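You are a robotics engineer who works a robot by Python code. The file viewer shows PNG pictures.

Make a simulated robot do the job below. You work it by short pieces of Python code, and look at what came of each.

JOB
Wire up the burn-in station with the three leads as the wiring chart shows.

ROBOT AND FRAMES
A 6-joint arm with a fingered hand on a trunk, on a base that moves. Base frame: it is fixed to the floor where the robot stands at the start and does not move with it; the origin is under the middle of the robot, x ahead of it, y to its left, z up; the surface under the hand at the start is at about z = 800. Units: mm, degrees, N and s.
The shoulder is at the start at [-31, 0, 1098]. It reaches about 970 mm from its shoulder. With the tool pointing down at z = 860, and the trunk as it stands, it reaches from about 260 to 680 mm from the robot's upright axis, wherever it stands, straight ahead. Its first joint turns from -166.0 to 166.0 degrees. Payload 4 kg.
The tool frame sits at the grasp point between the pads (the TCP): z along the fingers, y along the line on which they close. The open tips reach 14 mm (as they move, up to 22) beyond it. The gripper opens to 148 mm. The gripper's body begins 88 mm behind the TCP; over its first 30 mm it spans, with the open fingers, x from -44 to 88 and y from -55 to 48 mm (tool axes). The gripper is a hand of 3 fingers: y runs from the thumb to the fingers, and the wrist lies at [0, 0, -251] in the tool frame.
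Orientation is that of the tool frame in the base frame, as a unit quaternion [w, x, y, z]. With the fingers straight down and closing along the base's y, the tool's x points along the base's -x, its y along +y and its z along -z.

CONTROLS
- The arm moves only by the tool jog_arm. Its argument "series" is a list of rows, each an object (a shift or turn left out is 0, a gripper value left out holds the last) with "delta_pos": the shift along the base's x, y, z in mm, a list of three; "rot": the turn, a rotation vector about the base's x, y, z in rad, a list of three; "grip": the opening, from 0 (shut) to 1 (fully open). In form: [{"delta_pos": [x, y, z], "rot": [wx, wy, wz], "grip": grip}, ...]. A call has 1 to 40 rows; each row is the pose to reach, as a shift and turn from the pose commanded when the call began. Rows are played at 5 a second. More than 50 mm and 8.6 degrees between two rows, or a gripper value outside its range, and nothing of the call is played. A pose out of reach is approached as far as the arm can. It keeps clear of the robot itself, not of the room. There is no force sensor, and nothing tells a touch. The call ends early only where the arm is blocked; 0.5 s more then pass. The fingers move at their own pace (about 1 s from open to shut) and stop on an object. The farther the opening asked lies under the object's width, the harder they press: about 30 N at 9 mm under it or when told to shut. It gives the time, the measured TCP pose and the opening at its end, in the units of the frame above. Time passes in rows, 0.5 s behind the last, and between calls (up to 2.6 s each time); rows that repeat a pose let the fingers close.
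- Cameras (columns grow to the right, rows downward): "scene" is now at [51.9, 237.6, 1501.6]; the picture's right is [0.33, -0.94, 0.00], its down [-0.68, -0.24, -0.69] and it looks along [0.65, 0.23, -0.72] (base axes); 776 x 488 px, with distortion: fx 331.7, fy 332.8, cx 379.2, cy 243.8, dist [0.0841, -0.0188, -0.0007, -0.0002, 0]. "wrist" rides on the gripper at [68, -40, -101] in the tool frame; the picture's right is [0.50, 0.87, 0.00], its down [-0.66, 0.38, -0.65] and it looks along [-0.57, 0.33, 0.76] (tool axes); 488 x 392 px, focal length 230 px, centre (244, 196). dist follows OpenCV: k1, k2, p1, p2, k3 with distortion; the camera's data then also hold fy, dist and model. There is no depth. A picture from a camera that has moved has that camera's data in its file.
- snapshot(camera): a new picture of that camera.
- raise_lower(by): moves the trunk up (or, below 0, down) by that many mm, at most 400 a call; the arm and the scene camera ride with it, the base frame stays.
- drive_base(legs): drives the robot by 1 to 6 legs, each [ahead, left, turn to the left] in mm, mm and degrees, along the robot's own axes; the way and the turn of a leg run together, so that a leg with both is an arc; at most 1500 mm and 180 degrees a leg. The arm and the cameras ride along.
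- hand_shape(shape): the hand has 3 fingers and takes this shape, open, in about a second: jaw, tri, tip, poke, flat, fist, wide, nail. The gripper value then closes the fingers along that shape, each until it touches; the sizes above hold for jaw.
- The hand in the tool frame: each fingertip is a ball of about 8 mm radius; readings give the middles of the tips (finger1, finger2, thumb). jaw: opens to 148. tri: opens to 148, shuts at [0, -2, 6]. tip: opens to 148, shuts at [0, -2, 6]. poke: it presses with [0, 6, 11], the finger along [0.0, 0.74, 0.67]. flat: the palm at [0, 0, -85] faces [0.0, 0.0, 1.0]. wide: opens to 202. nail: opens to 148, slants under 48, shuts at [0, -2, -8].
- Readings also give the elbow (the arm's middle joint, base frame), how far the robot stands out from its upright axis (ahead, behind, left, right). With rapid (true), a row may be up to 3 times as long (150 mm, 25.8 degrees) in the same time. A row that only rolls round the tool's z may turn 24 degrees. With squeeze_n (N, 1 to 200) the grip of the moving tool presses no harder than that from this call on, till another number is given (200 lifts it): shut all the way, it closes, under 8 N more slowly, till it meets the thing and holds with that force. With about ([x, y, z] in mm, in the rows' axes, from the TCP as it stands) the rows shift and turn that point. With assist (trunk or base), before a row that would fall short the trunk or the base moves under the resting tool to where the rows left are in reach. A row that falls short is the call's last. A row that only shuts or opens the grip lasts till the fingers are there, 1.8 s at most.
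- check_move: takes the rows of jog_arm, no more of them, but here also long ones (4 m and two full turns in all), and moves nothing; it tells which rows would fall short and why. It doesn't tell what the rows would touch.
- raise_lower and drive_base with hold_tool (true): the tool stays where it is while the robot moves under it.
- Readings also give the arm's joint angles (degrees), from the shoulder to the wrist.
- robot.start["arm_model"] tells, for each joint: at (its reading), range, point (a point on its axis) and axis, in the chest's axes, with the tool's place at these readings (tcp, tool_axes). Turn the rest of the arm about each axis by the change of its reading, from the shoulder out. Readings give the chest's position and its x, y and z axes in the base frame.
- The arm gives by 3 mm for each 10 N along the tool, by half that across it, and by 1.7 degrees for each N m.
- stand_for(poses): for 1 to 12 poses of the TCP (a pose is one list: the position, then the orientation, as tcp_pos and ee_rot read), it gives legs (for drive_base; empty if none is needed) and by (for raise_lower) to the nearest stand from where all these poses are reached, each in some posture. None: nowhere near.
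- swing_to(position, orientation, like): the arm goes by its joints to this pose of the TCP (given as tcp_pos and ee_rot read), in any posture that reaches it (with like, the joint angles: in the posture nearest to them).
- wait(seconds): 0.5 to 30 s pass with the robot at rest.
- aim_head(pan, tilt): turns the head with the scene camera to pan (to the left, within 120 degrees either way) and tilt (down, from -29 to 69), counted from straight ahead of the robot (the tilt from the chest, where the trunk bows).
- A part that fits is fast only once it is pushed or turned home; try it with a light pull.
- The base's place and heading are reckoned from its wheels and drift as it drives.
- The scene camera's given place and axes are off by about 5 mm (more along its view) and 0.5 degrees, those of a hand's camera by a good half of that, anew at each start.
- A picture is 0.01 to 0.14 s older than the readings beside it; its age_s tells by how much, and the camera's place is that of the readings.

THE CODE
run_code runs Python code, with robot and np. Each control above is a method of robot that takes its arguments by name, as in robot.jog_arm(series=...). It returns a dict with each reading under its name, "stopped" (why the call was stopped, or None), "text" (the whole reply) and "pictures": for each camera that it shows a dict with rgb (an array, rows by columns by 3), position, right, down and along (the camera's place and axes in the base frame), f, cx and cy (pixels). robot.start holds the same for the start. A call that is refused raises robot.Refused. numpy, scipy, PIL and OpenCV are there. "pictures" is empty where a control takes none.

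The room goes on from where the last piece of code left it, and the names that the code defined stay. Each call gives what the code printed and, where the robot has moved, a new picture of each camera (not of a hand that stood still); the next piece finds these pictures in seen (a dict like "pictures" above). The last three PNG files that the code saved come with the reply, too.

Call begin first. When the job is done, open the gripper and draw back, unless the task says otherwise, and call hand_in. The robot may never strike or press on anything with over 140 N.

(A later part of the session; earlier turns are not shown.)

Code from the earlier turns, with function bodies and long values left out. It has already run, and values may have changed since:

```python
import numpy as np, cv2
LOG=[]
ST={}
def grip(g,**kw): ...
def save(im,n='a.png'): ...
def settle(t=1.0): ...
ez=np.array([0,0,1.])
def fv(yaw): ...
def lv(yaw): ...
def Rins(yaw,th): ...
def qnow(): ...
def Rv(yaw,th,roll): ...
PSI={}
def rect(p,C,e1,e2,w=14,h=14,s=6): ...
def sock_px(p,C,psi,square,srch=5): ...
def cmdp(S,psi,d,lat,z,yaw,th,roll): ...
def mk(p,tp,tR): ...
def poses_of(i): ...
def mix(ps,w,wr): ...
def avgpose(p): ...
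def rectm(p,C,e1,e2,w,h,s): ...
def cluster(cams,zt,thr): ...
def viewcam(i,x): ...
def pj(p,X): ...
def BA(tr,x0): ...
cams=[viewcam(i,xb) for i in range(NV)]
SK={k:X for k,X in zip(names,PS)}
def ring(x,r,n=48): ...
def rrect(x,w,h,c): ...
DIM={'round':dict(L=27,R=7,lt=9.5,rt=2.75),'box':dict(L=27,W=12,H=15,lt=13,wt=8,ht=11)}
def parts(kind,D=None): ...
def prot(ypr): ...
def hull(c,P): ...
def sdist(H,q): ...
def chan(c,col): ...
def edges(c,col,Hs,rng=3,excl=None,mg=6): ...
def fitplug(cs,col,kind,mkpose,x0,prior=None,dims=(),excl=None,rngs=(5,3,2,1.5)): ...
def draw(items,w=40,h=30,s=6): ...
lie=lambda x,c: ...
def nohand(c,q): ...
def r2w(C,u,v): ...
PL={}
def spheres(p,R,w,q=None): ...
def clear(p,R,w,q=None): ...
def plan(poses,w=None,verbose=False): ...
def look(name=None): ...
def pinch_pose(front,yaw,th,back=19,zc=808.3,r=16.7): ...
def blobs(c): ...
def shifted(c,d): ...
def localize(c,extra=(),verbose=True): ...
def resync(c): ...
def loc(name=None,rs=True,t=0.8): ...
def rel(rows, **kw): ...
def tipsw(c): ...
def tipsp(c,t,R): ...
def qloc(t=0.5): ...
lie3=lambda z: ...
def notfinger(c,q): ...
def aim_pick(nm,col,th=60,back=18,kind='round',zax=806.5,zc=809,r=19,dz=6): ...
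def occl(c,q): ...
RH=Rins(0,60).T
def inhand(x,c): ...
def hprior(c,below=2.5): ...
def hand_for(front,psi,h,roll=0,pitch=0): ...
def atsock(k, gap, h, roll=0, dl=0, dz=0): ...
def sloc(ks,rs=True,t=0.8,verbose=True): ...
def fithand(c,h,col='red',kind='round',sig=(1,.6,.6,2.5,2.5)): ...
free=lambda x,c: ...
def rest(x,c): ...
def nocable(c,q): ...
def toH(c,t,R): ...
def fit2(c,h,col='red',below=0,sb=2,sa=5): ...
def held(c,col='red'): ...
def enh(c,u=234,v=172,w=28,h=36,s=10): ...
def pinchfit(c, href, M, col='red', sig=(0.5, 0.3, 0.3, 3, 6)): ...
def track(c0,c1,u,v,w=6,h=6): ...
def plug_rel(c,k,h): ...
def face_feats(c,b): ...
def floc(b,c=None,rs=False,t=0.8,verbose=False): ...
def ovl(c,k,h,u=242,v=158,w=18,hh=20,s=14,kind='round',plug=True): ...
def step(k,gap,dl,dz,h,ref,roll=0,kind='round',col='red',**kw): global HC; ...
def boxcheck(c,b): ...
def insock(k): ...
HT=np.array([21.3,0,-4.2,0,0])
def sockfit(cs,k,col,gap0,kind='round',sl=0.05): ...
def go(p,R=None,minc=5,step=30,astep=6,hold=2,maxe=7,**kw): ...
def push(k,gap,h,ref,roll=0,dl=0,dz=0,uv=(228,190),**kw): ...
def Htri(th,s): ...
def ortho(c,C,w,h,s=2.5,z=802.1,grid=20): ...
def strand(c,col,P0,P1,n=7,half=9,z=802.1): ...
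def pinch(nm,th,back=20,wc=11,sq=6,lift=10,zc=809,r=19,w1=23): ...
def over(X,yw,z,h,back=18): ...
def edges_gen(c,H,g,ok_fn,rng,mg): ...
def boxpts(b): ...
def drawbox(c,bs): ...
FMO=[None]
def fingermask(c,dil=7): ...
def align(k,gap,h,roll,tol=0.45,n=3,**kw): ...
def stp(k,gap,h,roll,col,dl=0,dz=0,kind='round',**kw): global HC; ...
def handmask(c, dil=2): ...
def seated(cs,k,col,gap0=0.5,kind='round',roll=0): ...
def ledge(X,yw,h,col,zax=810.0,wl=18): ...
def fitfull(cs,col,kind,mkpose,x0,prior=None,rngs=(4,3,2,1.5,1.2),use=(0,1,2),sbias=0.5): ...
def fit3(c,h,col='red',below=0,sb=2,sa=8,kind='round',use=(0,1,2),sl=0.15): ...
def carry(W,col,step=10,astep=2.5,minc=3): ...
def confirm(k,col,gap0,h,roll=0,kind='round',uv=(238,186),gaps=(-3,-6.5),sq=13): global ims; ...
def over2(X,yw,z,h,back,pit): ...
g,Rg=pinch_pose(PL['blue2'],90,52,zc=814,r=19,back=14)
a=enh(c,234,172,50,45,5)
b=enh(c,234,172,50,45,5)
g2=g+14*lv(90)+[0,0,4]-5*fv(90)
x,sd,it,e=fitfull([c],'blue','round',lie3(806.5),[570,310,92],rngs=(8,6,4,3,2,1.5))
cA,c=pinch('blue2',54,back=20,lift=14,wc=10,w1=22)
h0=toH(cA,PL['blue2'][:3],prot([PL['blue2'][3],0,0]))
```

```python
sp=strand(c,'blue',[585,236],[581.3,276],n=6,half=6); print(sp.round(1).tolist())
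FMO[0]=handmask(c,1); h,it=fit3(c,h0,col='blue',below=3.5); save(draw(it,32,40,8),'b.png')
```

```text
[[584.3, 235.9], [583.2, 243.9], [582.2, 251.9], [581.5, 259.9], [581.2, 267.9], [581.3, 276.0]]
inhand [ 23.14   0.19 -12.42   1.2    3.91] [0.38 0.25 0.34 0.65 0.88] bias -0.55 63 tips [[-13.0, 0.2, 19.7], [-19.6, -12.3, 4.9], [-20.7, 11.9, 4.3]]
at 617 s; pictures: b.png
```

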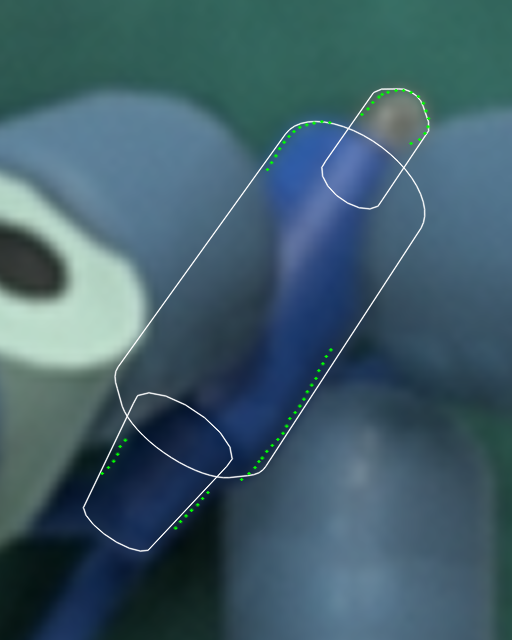

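```python
HP=np.array([23.0,0.2,-12.3,1.0,4.0]); X=np.array([581.3,266,0]); yw=62
go(*over2(X,yw,818,HP,21,-3),step=4,astep=2,minc=0); c=loc(); ims=[enh(c,234,172,32,40,6)]; print(ST['r']['width'])
go(*over2(X,yw,813,HP,21,-3),step=2,minc=-3); c=loc(); t,Rp=inhand(HP,c); print('axis point',t-21*Rp[:,0])
p,R=over2(X,yw,810.6,HP,21,-3); go(p,R,minc=-5,step=1); c=loc(rs=False); ims.append(enh(c,234,172,32,40,6)); print(tipsw(c)[:,2]); t,Rp=inhand(HP,c); print('axis point',t-21*Rp[:,0])
grip(17/148); c=loc(rs=False,t=1.2); print(ST['r']['width'],tipsw(c)[:,2])
dz=tipsw(c)[1:,2].mean()-808.6; go(p-[0,0,dz],R,step=1.5,minc=-6); c=loc(rs=False); print(tipsw(c)[:,2]); ims.append(enh(c,234,172,32,40,6))
FMO[0]=handmask(c,1); x5,sd,it2,e=fitfull([c],'blue','round',free,[*(X[:2]+21*fv(yw)[:2]),810,yw,0],rngs=(6,4,3,2,1.5),prior=lambda x:np.r_[(x[2]-809)/2,(x[3]-yw)/15,x[4]/10]); print(x5,sd,e,tipsp(c,x5[:3],prot([x5[3],x5[4],0])).round(1).tolist())
save(np.hstack(ims+[draw(it2,32,40,6)]))
```

```text
loc n 11 shift [ 0.11 -0.55 -0.16  0.03 -0.   -0.01] med 0.05
  true-cmd [-0.09 -0.5   0.4 ] [-0.01  0.08 -0.15]
9.3
loc n 10 shift [ 0.26  0.21 -0.62  0.02 -0.04  0.02] med 0.1
  true-cmd [ 0.51  0.62 -0.65] [-0.    0.   -0.15]
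axis point [581.81 266.62 812.35]
loc n 10 shift [ 0.33  0.3  -0.48  0.03  0.03 -0.03] med 0.07
  true-cmd [ 0.2  -0.03  0.25] [-0.01  0.07 -0.19]
[829.95 815.54 815.02]
axis point [581.49 265.97 810.85]
loc n 8 shift [ 0.36  0.32 -0.52  0.03 -0.    0.  ] med 0.08
  true-cmd [ 0.2  -0.02  0.29] [-0.02  0.04 -0.15]
16.2 [833.94 814.97 815.06]
loc n 11 shift [ 0.03 -0.1   0.25  0.08  0.06  0.02] med 0.11
  true-cmd [-0.74 -0.42  0.93] [ 0.08  0.15 -0.13]
[828.17 809.6  809.32]
[591.88 284.13 808.37  57.24  -6.64] [1.64 0.61 1.77 1.22 1.78] -0.1553757383948327 [[-10.1, 0.6, 18.8], [-21.2, -14.3, -1.2], [-23.0, 13.7, -1.7]]
at 629 s; pictures: scene, wrist, a.png
```

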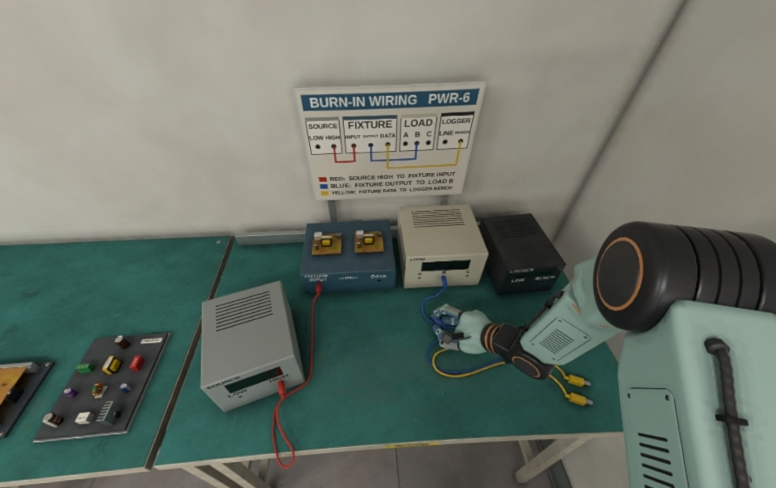

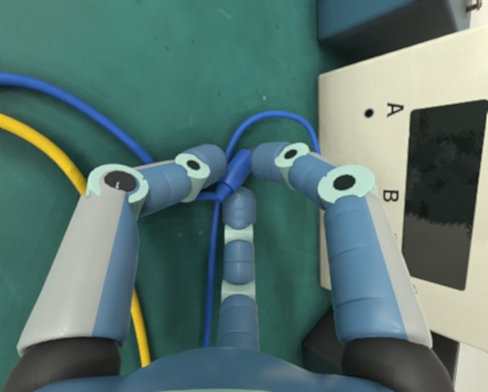

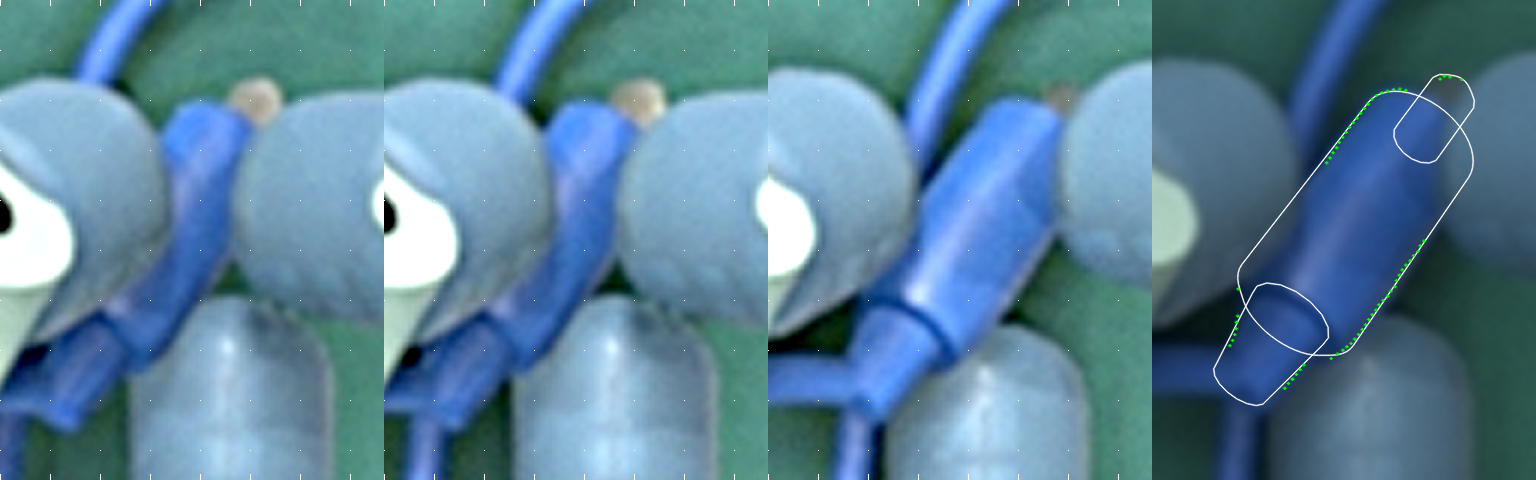

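```python
p2=ST['cp'].copy()+0.7*fv(yw); R2=ST['cR'].copy()
rel([(p2+[0,0,-0.8],8),(p2+[0,0,-1.6],None),(p2+[0,0,-1.6],None)],squeeze_n=8); cA=loc(rs=False,t=2); print(ST['r']['width'],tipsw(cA)[:,2])
go(p2+[0,0,16],R2,minc=-10,step=3); c=loc(); print(ST['r']['width'],(c['tips']@RH).round(1).tolist())
h0=toH(cA,x5[:3],prot([x5[3],x5[4],0])); print(h0); FMO[0]=handmask(c,1); h,it=fit3(c,h0,col='blue',below=-1.5)
save(np.hstack([enh(cA,234,172,40,45,6),enh(c,234,172,40,45,6),draw(it,40,45,6)]))
```

```text
loc n 12 shift [ 0.11  0.04  0.02  0.08  0.06 -0.01] med 0.06
  true-cmd [-0.31 -0.84  0.93] [ 0.05  0.09 -0.13]
14.0 [822.37 809.27 808.71]
loc n 11 shift [-0.19  0.69  0.09  0.02 -0.02 -0.1 ] med 0.07
  true-cmd [-0.67  0.61  0.62] [-0.01  0.06 -0.2 ]
13.9 [[8.4, 0.5, 6.0], [0.9, -13.2, -8.1], [0.5, 11.0, -8.7]]
[22.48 -0.49 -6.36 -3.61  0.35]
inhand [23.61  0.   -7.63  1.34 -1.17] [0.31 0.22 0.29 0.51 0.64] bias -0.19 57 tips [[-15.4, 0.8, 13.3], [-23.0, -12.6, -1.0], [-22.8, 11.6, -1.6]]
at 634 s; pictures: scene, wrist, a.png
```

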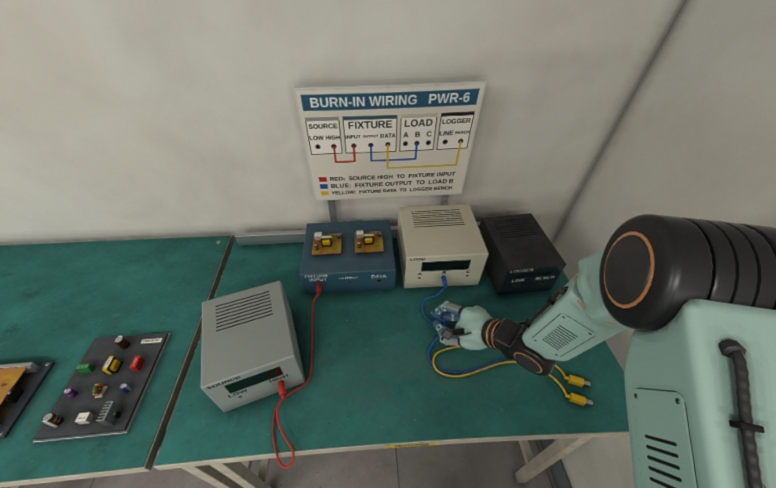

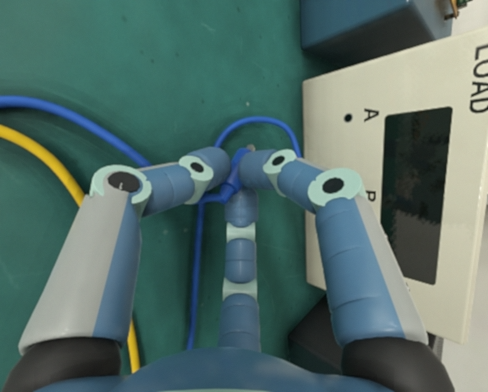

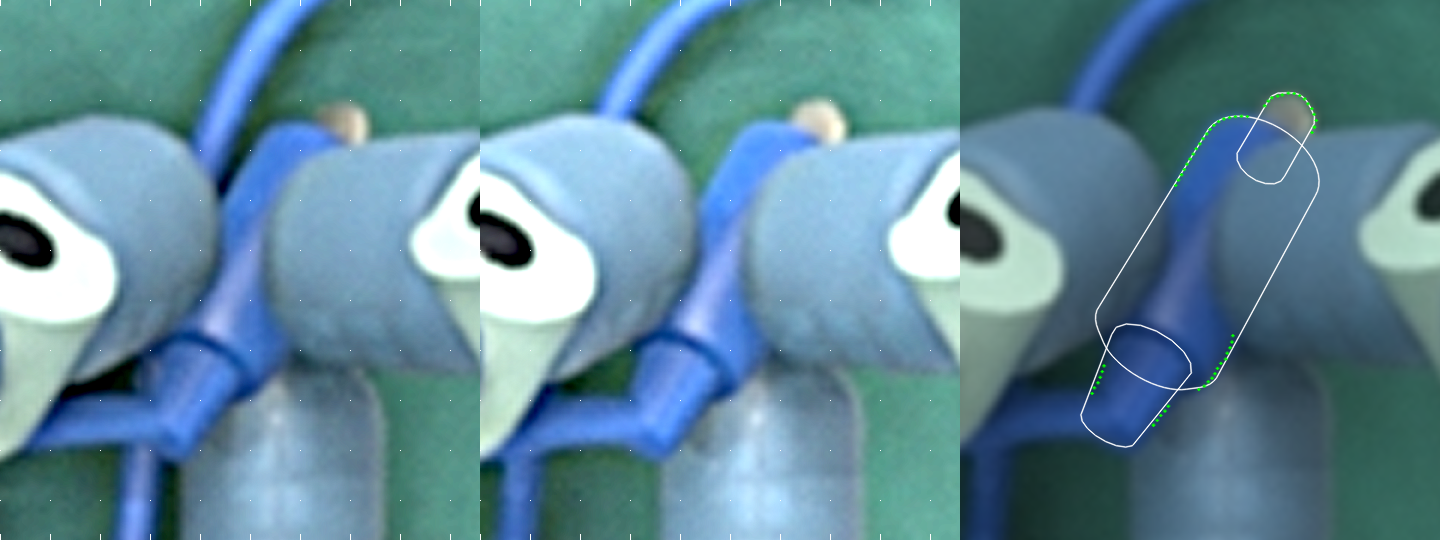

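```python
HP=h.copy()
W=[(ST['cp']+[0,0,18],ST['cR']),hand_for([565,345,848],50,HP),hand_for([560,420,848],35,HP),hand_for([555,490,846],24,HP),atsock('OUTPUT',22,HP)]
c=carry(W,'blue')
c=floc('fix',rs=True,verbose=True); its=[]
h=HP
for k in LOG[-5:]:
    FMO[0]=handmask(k,1); h,it=fit3(k,h,col='blue',below=-1.5,use=(0,1,2) if len(its)<2 else (0,2)); its.append(it[0]); print('    tip',h[:3]+9.5*prot([h[3],h[4],0])[:,0])
save(draw(its,24,36,6),'b.png')
```

```text
[580.61 267.   852.72] [ -9.  50. 112. -61. -45.  73.] 35.1 ('thtip', 'table') None
[549.31 327.15 855.14] [-20.  52. 121. -28. -59.  59.] 35.9 ('thtip', 'table') None
[540.22 406.82 855.14] [-38.  54. 117.   7. -57.  55.] 37.7 ('f2tip', 'table') None
[533.07 480.84 853.14] [-51.  57. 105.  35. -51.  47.] 35.7 ('f2tip', 'table') None
[559.19 504.51 852.03] [-51.  60.  97.  40. -47.  42.] 25.3 ('f1tip', 'fix') None
((np.float64(25.29595213078656), 'f1tip', 'fix'), None)
13.9 0.33
13.9 0.35
13.6 0.41
13.7 0.36
13.6 0.38
loc n 14 shift [-0.21 -0.11 -0.48 -0.01 -0.03  0.38] med 0.11
inhand [23.68  0.33 -8.03  2.02 -3.21] [0.31 0.21 0.28 0.5  0.61] bias -0.33 56 tips [[-16.0, 0.7, 13.2], [-22.4, -12.4, -1.5], [-22.7, 11.5, -2.0]]
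    tip [33.16  0.66 -8.56]
inhand [23.35  0.41 -8.75  2.29 -5.39] [0.32 0.22 0.29 0.52 0.62] bias -0.5 51 tips [[-16.9, 0.1, 12.7], [-22.1, -12.4, -1.6], [-22.3, 11.5, -2.1]]
    tip [32.8   0.79 -9.64]
inhand [22.26  1.85 -7.08  6.25 -0.1 ] [0.41 0.55 0.69 1.57 1.83] bias -0.64 40 tips [[-15.9, 0.3, 13.6], [-22.0, -12.4, -1.2], [-20.6, 11.5, -1.7]]
    tip [31.71  2.88 -7.09]
inhand [22.77  1.29 -7.93  4.55 -1.2 ] [0.4  0.53 0.68 1.42 1.7 ] bias -0.44 40 tips [[-16.7, 0.4, 14.1], [-22.9, -12.4, -0.1], [-21.4, 11.5, -1.2]]
    tip [32.24  2.04 -8.13]
inhand [22.39  1.71 -7.44  5.72 -0.4 ] [0.44 0.55 0.73 1.54 1.86] bias -0.61 39 tips [[-16.1, 0.3, 13.9], [-22.8, -12.4, -0.3], [-20.8, 11.5, -1.4]]
    tip [31.85  2.65 -7.5 ]
at 643 s; pictures: scene, wrist, a.png, b.png
```

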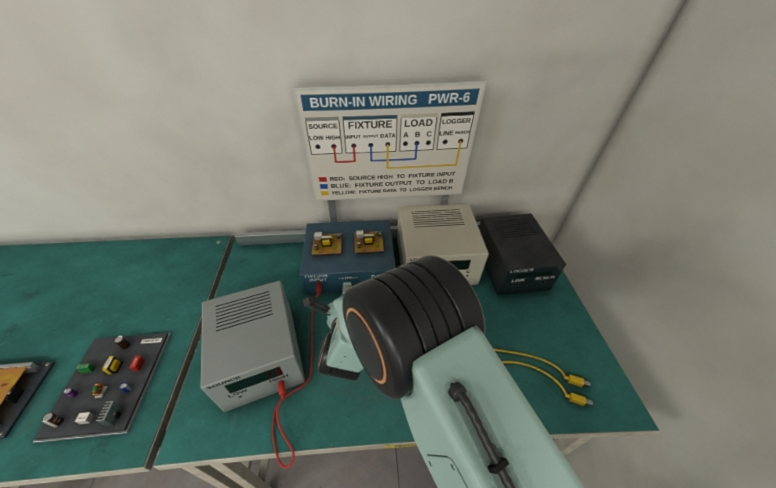

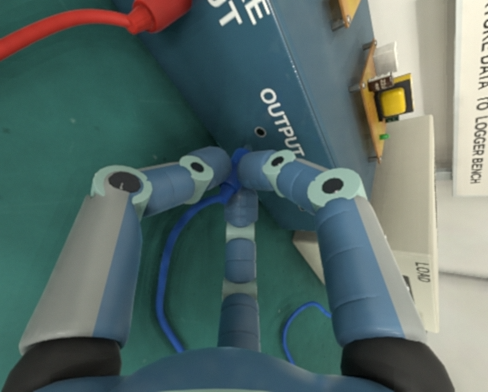

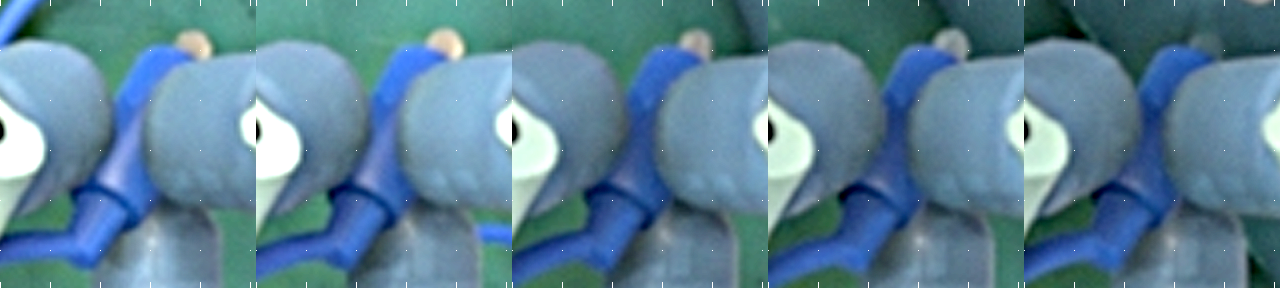

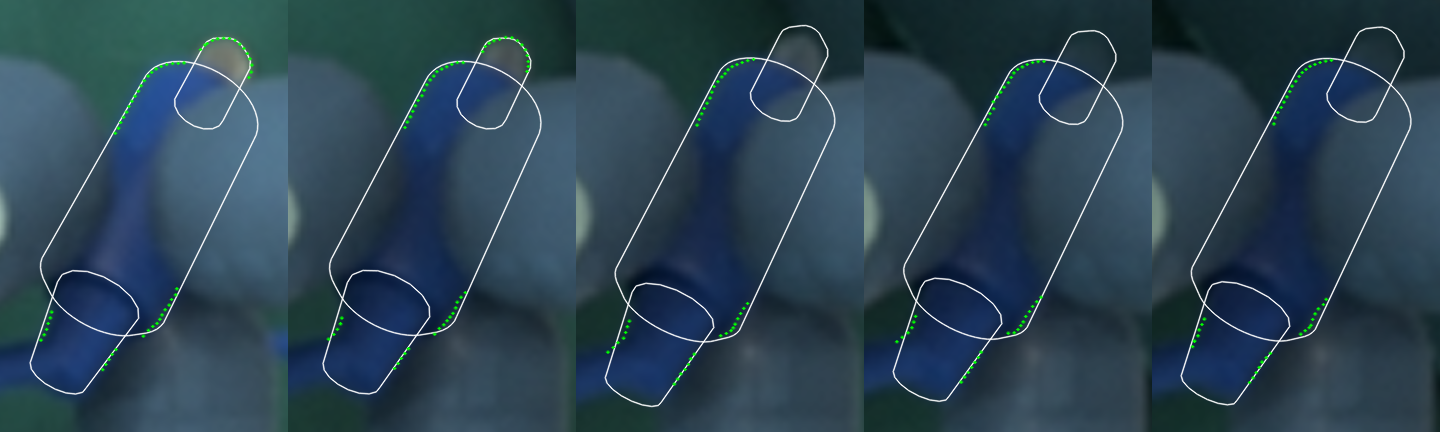

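```python
HP=np.array([23.3,0.45,-8.6,2.3,-4.8]); M=np.array([1.0,-0.3,-8.4])
boxcheck(c,'fix'); print(sock_px(c,SK['OUTPUT'],PSI['OUTPUT'],False,3)[1])
c=align('OUTPUT',15,HP,0,n=2); ims=[]; ST['dx']=np.zeros(5); FMO[0]=handmask(c,1); cref=c
for gap in (11.5,9.5,7.5,5.5):
    c,lag,gp=stp('OUTPUT',gap,HP,0,'blue'); print('     track',track(cref,c,230,187))
    if ST['dx'][0]<-2.5: break
save(np.hstack(ims))
```

```text
face px offset vs bench [ 0.51 -0.01] 9
[0.21 0.23]
  front rel [-13.89  -0.38   0.68]
  front rel [-14.93  -0.27  -0.33]
(11.5, 0, 0) hand [-11.5  -0.4  -0.3] lag -0.0 slip [ 0.2 -0.  -0.1 -0.6 -1.2] PLUG front [-11.3  -0.6  -0.8] ang [-0.7 -1.3] w 12.1
     track (array([0.38, 0.25]), 0.96)
(9.5, 0, 0) hand [-9.9 -0.3 -0.1] lag 0.4 slip [-0.1  0.  -0.1  0.2  0.1] PLUG front [-9.9 -0.2 -0.2] ang [0.1 0.1] w 12.1
     track (array([0.25, 0.5 ]), 0.96)
(7.5, 0, 0) hand [-8.1  0.7  0.2] lag 0.6 slip [-0.2 -0.1  0.1 -0.2  0.1] PLUG front [-8.3  0.4  0.3] ang [-0.4  0. ] w 12.7
     track (array([-0.38,  2.  ]), 0.94)
(5.5, 0, 0) hand [-7.   0.5 -0.4] lag 1.5 slip [-0.9 -0.   0.   1.3  2.9] PLUG front [-8.   1.   0.6] ang [1.2 2.9] w 12.7
     track (array([-0.75,  2.25]), 0.95)
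at 652 s; pictures: scene, wrist, a.png
```

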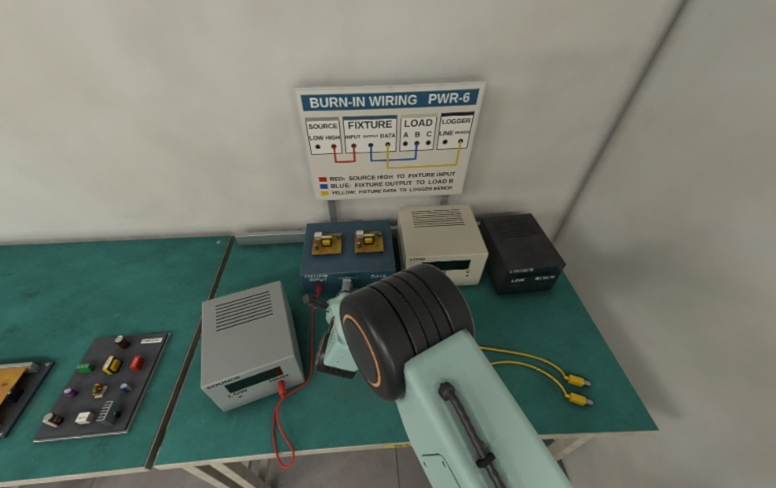

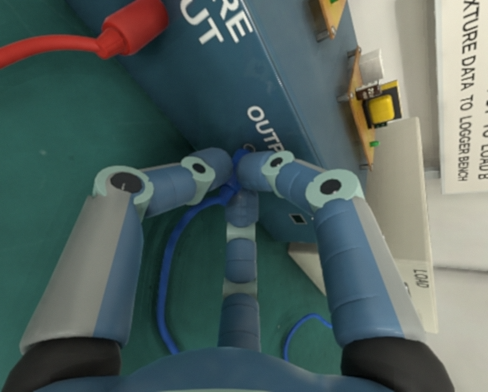

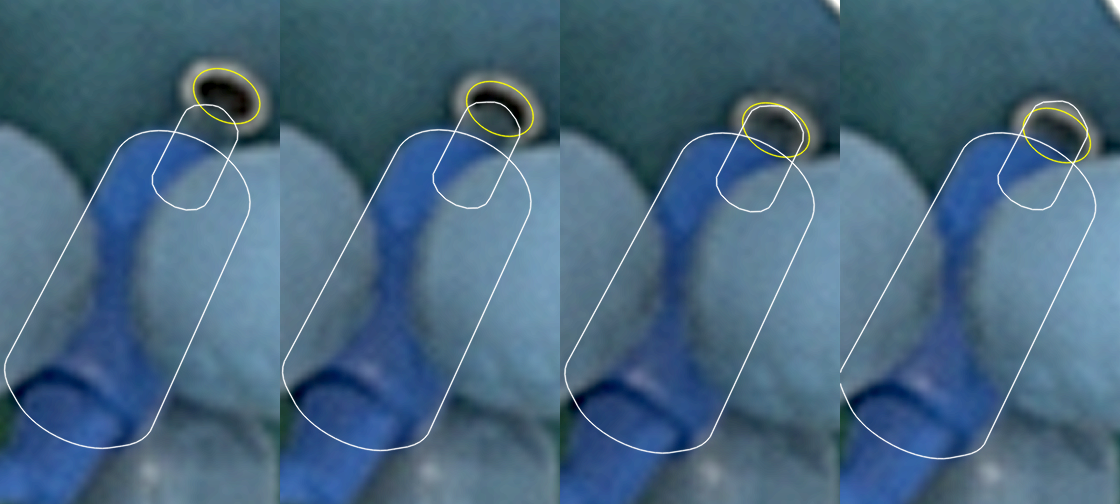

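```python
ims=[]
grip(0,squeeze_n=11); settle(0.8)
for gap in (3,0.5,-2,-4.5,-6.5,-8.5):
    c,lag,gp=stp('OUTPUT',gap,HP,0,'blue',dl=-0.3)
    if lag>6.5 or ST['dx'][0]<-6: break
boxcheck(c,'fix'); save(np.hstack(ims))
```

```text
(3, -0.3, 0) hand [-5.5  0.4  0.4] lag 2.5 slip [-1.1 -0.2  0.2  0.7 -0.2] PLUG front [-6.6  0.4  0.4] ang [ 0.6 -0.3] w 13.8
(0.5, -0.3, 0) hand [-4.4  0.4  0.3] lag 3.9 slip [-1.4 -0.2  0.1 -0.2 -0.8] PLUG front [-5.8  0.2  0.1] ang [-0.2 -1. ] w 12.8
(-2, -0.3, 0) hand [-3.   0.3 -0. ] lag 5.0 slip [-1.6 -0.1  0.   0.3  0.1] PLUG front [-4.6  0.3  0. ] ang [ 0.3 -0.1] w 13.4
(-4.5, -0.3, 0) hand [0.3 0.  0.5] lag 4.2 slip [-1.7 -0.2  0.1  1.2 -0.1] PLUG front [-1.4  0.3  0.5] ang [1.2 0. ] w 13.5
(-6.5, -0.3, 0) hand [1.2 0.7 0.6] lag 5.3 slip [-2.2 -0.1  0.   0.  -0.2] PLUG front [-1.   0.6  0.6] ang [-0.1 -0.3] w 13.2
(-8.5, -0.3, 0) hand [2.  0.7 0.5] lag 6.5 slip [-3.2 -0.1  0.   1.3  1.8] PLUG front [-1.3  1.   1.2] ang [1.1 1.8] w 13.4
face px offset vs bench [-0.05 -0.01] 8
at 664 s; pictures: scene, wrist, a.png
```

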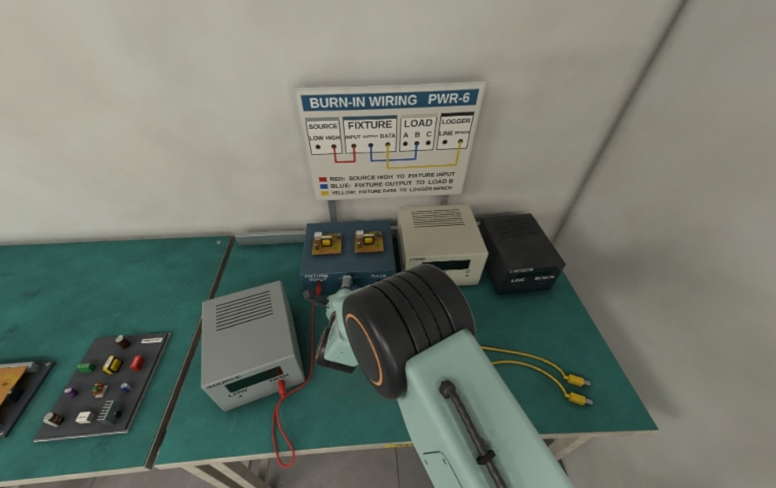

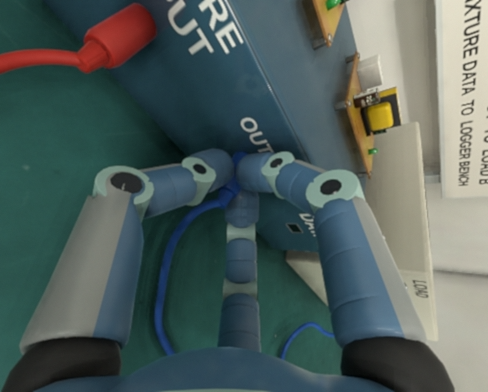

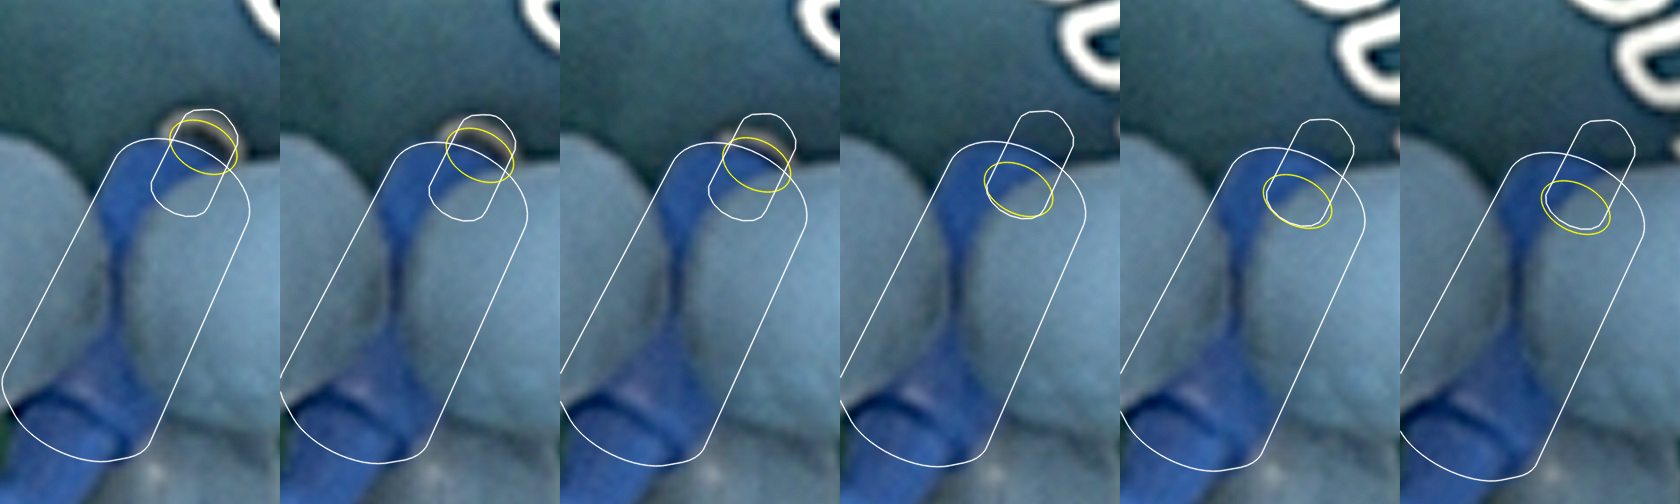

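```python
go(*atsock('OUTPUT',-1.5,HP),minc=-20,step=2,maxe=14); grip(34/148); settle(1)
go(*atsock('OUTPUT',5,HT),minc=-14,step=3); c=floc('fix',rs=True); x,it=seated([c],'OUTPUT','blue'); a=draw(it,35,35,7)
FMO[0]=np.zeros((392,488),np.uint8)
x,sd,it,e=fitfull([c],'red','round',insock('INPUT'),[0.5,0,0,0,0],prior=lambda x:np.r_[x[1:3]/2,x[3:5]/0.03],use=(0,2)); print('INPUT',x,sd,e); FMO[0]=None
save(np.hstack([a,draw(it,49,49,5)]))
p,R=atsock('OUTPUT',20,HT)
W=[(p+[0,0,15],R),(p+[-5,-10,70],R),([560,330,940],Rins(20,55)),([590,130,940],Rins(-20,55)),([560,20,920],Rins(-60,55))]
print(plan(W,verbose=True))
for w in W: go(*w,minc=3,step=25)
grip(0.8); c=loc()
```

```text
OUTPUT gap,yaw,pitch [0.17 0.43 0.12] [0.21 0.83 1.14] -0.11
INPUT [ 0.55 -0.14  1.79 -0.38 -0.01] [0.14 0.13 0.6  0.04 0.03] 0.20631260064981327
[563.52 505.71 864.08] [-50.  58.  97.  39. -44.  41.] 15.5 ('f1tip', 'fix') None
[558.52 495.71 919.08] [-50.  50. 103.  40. -42.  38.] 21.5 ('f1tip', 'fix') None
[560. 330. 940.] [-35.  36. 124.  22. -42.  50.] 55.1 ('thtip', 'fix') None
[590. 130. 940.] [-26.  36. 125.  55. -48.  44.] 94.7 ('f1tip', 'load') None
[560.  20. 920.] [-22.  42. 114.  95. -57.  37.] 98.3 ('f2tip', 'table') None
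((np.float64(15.528847447099992), 'f1tip', 'fix'), None)
loc n 15 shift [ 0.34 -0.07 -0.86  0.03  0.04  0.09] med 0.11
  true-cmd [ 0.02 -0.09 -1.85] [0.35 0.17 0.06]
at 680 s; pictures: scene, wrist, a.png
```

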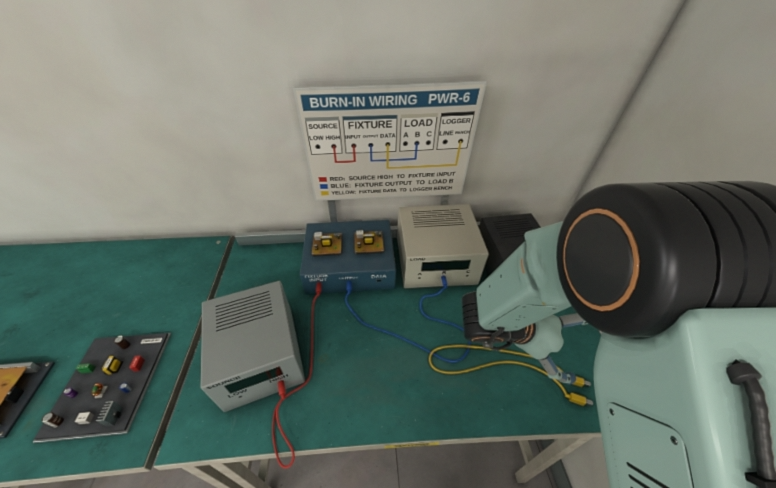

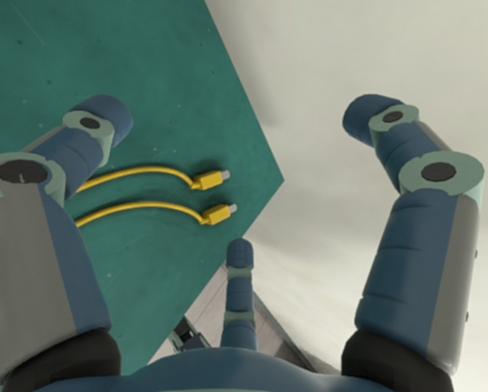

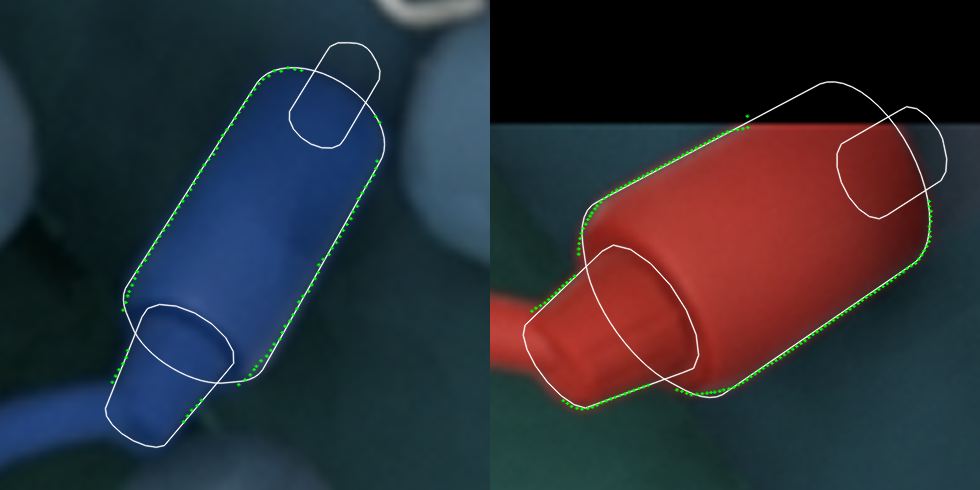

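```python
grip(0.5)
W=[([535,-40,855],Rins(-90,52)),([500,-35,850],Rins(-90,52)),([500,-45,870],Rins(-50,50)),([490,-60,875],Rv(-10,45,-90)),([525,-60,875],Rv(-20,45,-110))]
print(plan(W,verbose=True)); cs=[]
for w in W: go(*w); cs.append(loc())
ims=[]
for c in cs:
    u,v=pj(c,[523,-45,808])[0]; ims.append(enh(c,u,v,50,50,5))
save(np.vstack([np.hstack(ims[:3]),np.hstack(ims[3:]+[ims[0]*0])]))
```

```text
[535. -40. 855.] [-15.  53.  98. 118. -62.  35.] 26.0 ('f2tip', 'table') None
[500. -35. 850.] [-16.  52. 105. 117. -60.  41.] 21.0 ('f2tip', 'table') None
[500. -45. 870.] [-13.  42. 132.  63. -51.  59.] 24.3 ('thtip', 'table') None
[490. -60. 875.] [ 11.  37. 144.  -2. -52. -29.] 26.4 ('thtip', 'table') ('joints', array([ 11.09,  37.22, 144.26,  -1.94, -52.19, -28.78]), np.float64(2.4896848212864186e-06))
[525. -60. 875.] [  4.  37. 138.  15. -46. -49.] 39.1 ('thtip', 'table') None
((np.float64(20.98949483753836), 'f2tip', 'table'), ('joints', array([ 11.09,  37.22, 144.26,  -1.94, -52.19, -28.78]), np.float64(2.4896848212864186e-06)))
loc n 6 shift [ 0.06  0.37 -0.15 -0.    0.02  0.08] med 0.09
  true-cmd [0.79 0.53 1.14] [-0.05 -0.03  0.22]
loc n 8 shift [ 0.03  0.34 -0.15 -0.03 -0.02  0.04] med 0.12
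  true-cmd [ 0.25 -1.34 -0.34] [-0.12 -0.03 -0.17]
loc n 8 shift [ 0.23  0.38 -0.47  0.    0.02  0.03] med 0.04
  true-cmd [-0.51  0.56  0.03] [0.09 0.13 0.07]
Traceback (most recent call last):
  File "code103", line 5, in <module>
    for w in W: go(*w); cs.append(loc())
                ~~^^^^
  File "code57", line 6, in go
    if bad or worst[0]<minc: raise RuntimeError(f'unsafe {worst} {bad}')
                             ^^^^^^^^^^^^^^^^^^^^^^^^^^^^^^^^^^^^^^^^^^^
RuntimeError: unsafe (np.float64(25.88604352300115), 'thtip', 'table') ('joints', array([ 11.09,  37.22, 144.26,  -1.94, -52.19, -28.78]), np.float64(2.487114664667171e-06))
at 688 s; pictures: scene, wrist
```

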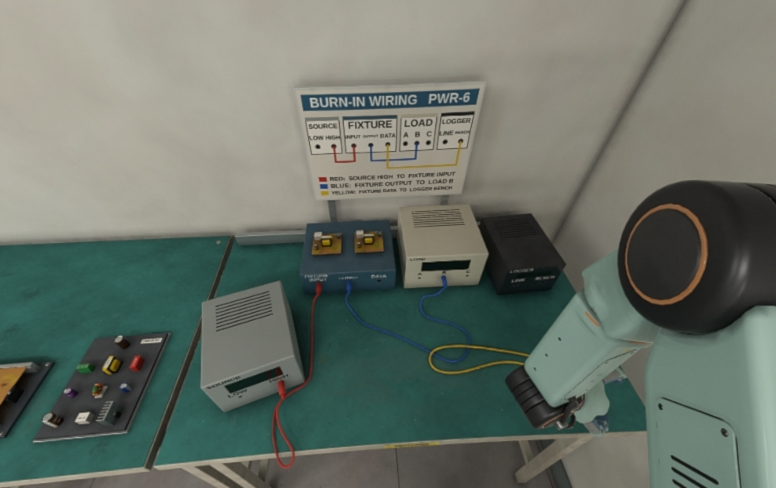

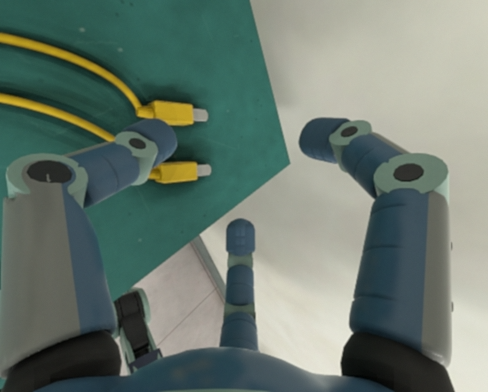

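```python
W=[([540,-55,875],Rv(-20,42,-60)),([535,-58,862],Rv(-5,38,-120))]
print(plan(W,verbose=True))
for w in W: go(*w); cs.append(loc())
ims=[]
for c in cs:
    u,v=pj(c,[515,-45,808])[0]; ims.append(enh(c,u,v,50,50,5))
save(np.vstack([np.hstack(ims[:3]),np.hstack(ims[3:]+[enh(cams[24],250,140,50,50,5)])]))
```

```text
[540. -55. 875.] [  4.  36. 134.  17. -38.  -1.] 30.5 ('thtip', 'table') None
[535. -58. 862.] [ 12.  37. 133.  -9. -34. -57.] 30.1 ('thtip', 'table') None
((np.float64(30.089873204133255), 'thtip', 'table'), None)
loc n 7 shift [ 0.95  0.53 -0.09 -0.01  0.03  0.02] med 0.1
  true-cmd [ 0.68  0.81 -0.26] [-0.08 -0.    0.08]
loc n 7 shift [ 0.36  0.7  -0.01 -0.   -0.1   0.03] med 0.11
  true-cmd [-0.29 -0.3   0.1 ] [ 0.09 -0.03  0.08]
at 696 s; pictures: scene, wrist, a.png
```

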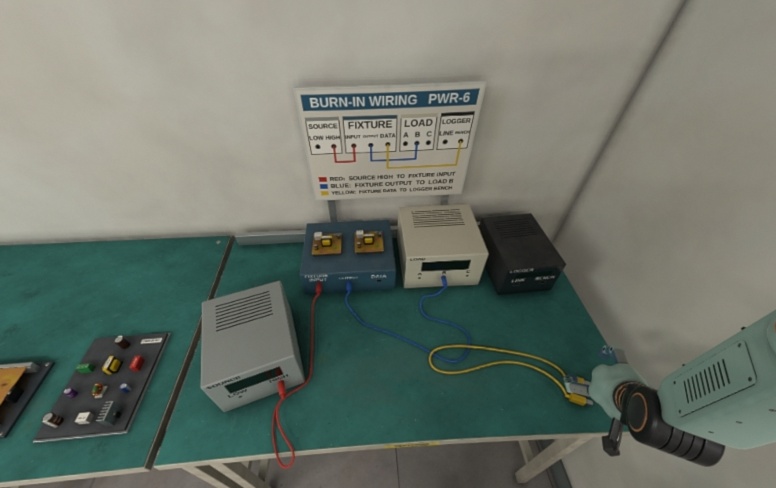

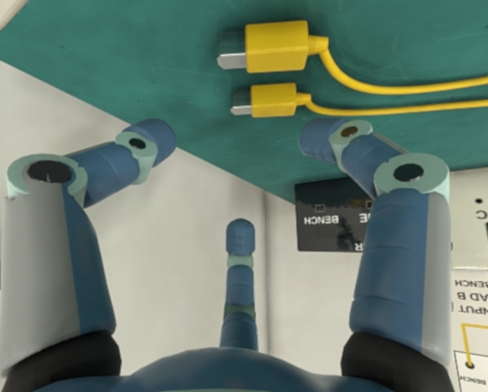

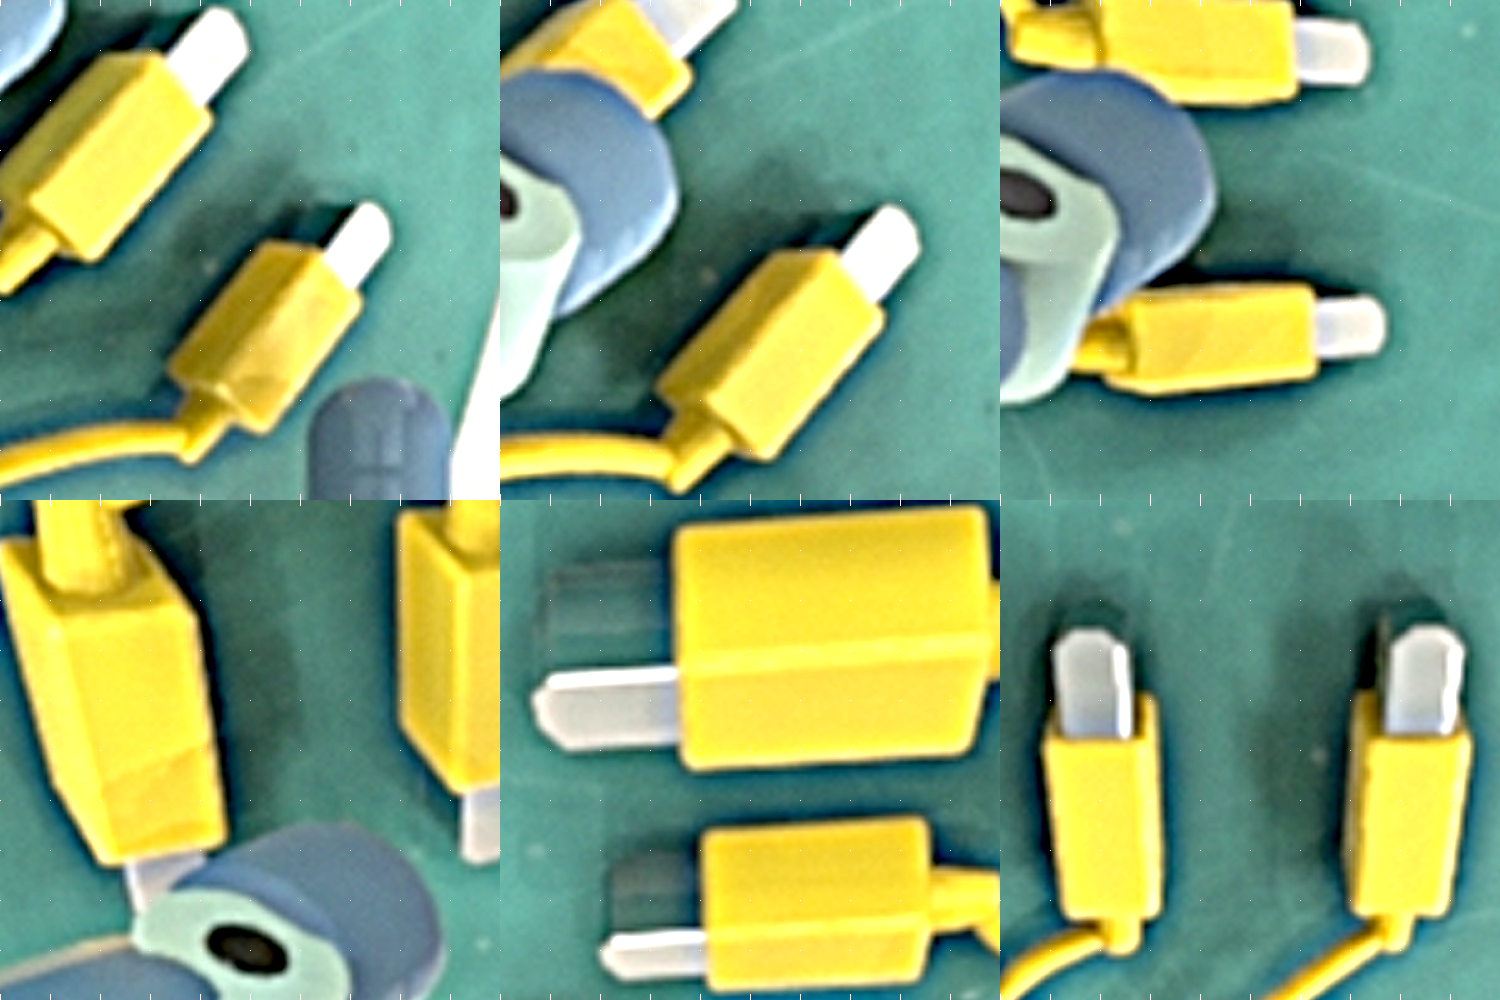

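```python
for nm,idx in (('y1',[0,2,4]),('y2',[0,1,4])):
    x,sd,it,e=fitplug([cs[i] for i in idx],'yellow','box',lie,PL[nm][:4],dims=('L','W','H'),excl=notfinger); print(nm,x,sd,e); PL[nm]=x[:4]
c=cs[4]; t=PL['y2'][:3]; f=fv(PL['y2'][3]); l=lv(PL['y2'][3])
def gridim(im,w,h,s,step=2):
    im=(255*np.clip(im/150.,0,1)**0.8).astype(np.uint8).copy()
    for a in np.arange(-w,w+.1,step):
        for b in np.arange(-h,h+.1,step):
            u,v=int((a+w)*s),int((b+h)*s)
            if u<im.shape[1] and v<im.shape[0]: cv2.circle(im,(u,v),2 if a%10==0 and b%10==0 else 1,(255,0,0),-1)
    return im
a=gridim(rect(c,t-4*l+6*f,f,-ez,12,12,20)[0],12,12,20)
b=gridim(rect(cs[2],t+5.8*ez+6*f,f,-l,12,12,20)[0],12,12,20)
d=gridim(rect(cams[5],SK['BENCH'],-lv(PSI['BENCH']),-ez,12,12,20)[0],12,12,20)
save(np.hstack([a,b,d]))
```

```text
y1 [543.1  -50.67 807.71 -89.42  26.15  13.36  14.69] [0.04 0.08 0.02 0.14 0.11 0.06 0.07] 0.14128186158825606
y2 [502.88 -51.   807.64 -90.65  26.28  13.84  13.94] [0.03 0.06 0.02 0.1  0.07 0.09 0.1 ] 0.1065861643929591
at 696 s; pictures: a.png
```

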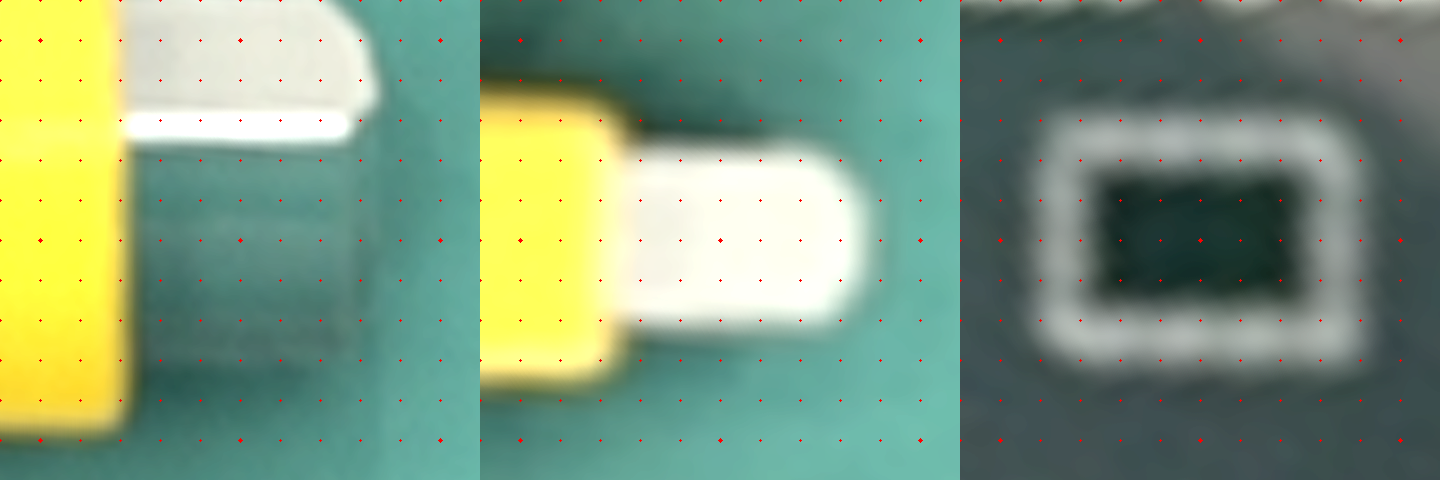

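```python
DIM['box'].update(L=26,W=13,H=15,lt=13,wt=8,ht=12)
PL['y1'][2]=807.5; PL['y2'][2]=807.5
go([540,-40,890],Rv(-30,45,-50)); go([550,-35,880],Rins(-90,55)); grip(50/148); settle(1.5)
def tip_pose(i,X,R): 
    r=8+ST['w']/2; return np.array(X)-R@(fv((30,150,-90)[i])*r+6*ez)
ST['w']=50; Rt=Rins(-89.5,55)
def rollpath(nm,side,phi,pre=0.7,s0=5,rho=8.7):
    t=PL[nm][:3]; yaw=PL[nm][3]; d=side*lv(yaw); piv=np.r_[t[:2],800]-12*fv(yaw)+6.5*d; p=np.radians(phi); s=s0+rho*p; h=15+rho
    return piv+d*(-s*np.cos(p)+h*np.sin(p))+ez*(s*np.sin(p)+h*np.cos(p)-pre)
go(tip_pose(1,rollpath('y1',1,0)+[0,0,15],Rt),Rt); c=loc(); go(tip_pose(1,rollpath('y1',1,0)+[0,0,4],Rt),Rt,step=4); c=loc(); print(tipsw(c),rollpath('y1',1,0))
ims=[enh(c,*pj(c,PL['y1'][:3]-12*fv(-90))[0],40,40,4)]
for phi in (0,15,30):
    go(tip_pose(1,rollpath('y1',1,phi),Rt),Rt,step=1.5); c=loc(rs=False,t=0.5); print(phi,tipsw(c)[1]-rollpath('y1',1,phi)); ims.append(enh(c,*pj(c,PL['y1'][:3]-12*fv(-90))[0],40,40,4))
save(np.hstack(ims))
```

```text
loc n 6 shift [ 0.16 -0.29 -0.43 -0.    0.03 -0.03] med 0.08
  true-cmd [-0.99 -1.37  0.22] [ 0.06 -0.14  0.02]
loc n 5 shift [ 0.5   0.31 -0.31  0.    0.02 -0.04] med 0.15
  true-cmd [ 1.06  0.73 -0.08] [ 0.06 -0.12 -0.  ]
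[[574.62 -65.22 866.03]
 [545.17 -38.1  827.83]
 [603.04 -37.21 827.05]] [544.48 -38.66 823.  ]
loc n 5 shift [-0.65  0.19 -0.56 -0.06  0.03 -0.02] med 0.2
  true-cmd [-0.93  0.1   0.62] [-0.04  0.19  0.02]
0 [-1.38 -0.12  1.68]
loc n 5 shift [-0.45  0.6  -0.56 -0.06  0.03 -0.01] med 0.13
  true-cmd [-0.57  0.16 -0.61] [-0.03  0.16  0.03]
15 [-1.02 -0.06  0.44]
loc n 5 shift [-0.07  0.05 -0.65 -0.07  0.01  0.03] med 0.2
  true-cmd [-0.62 -0.09 -0.78] [-0.08  0.19  0.08]
30 [-1.08 -0.34  0.28]
at 715 s; pictures: scene, wrist, a.png
```

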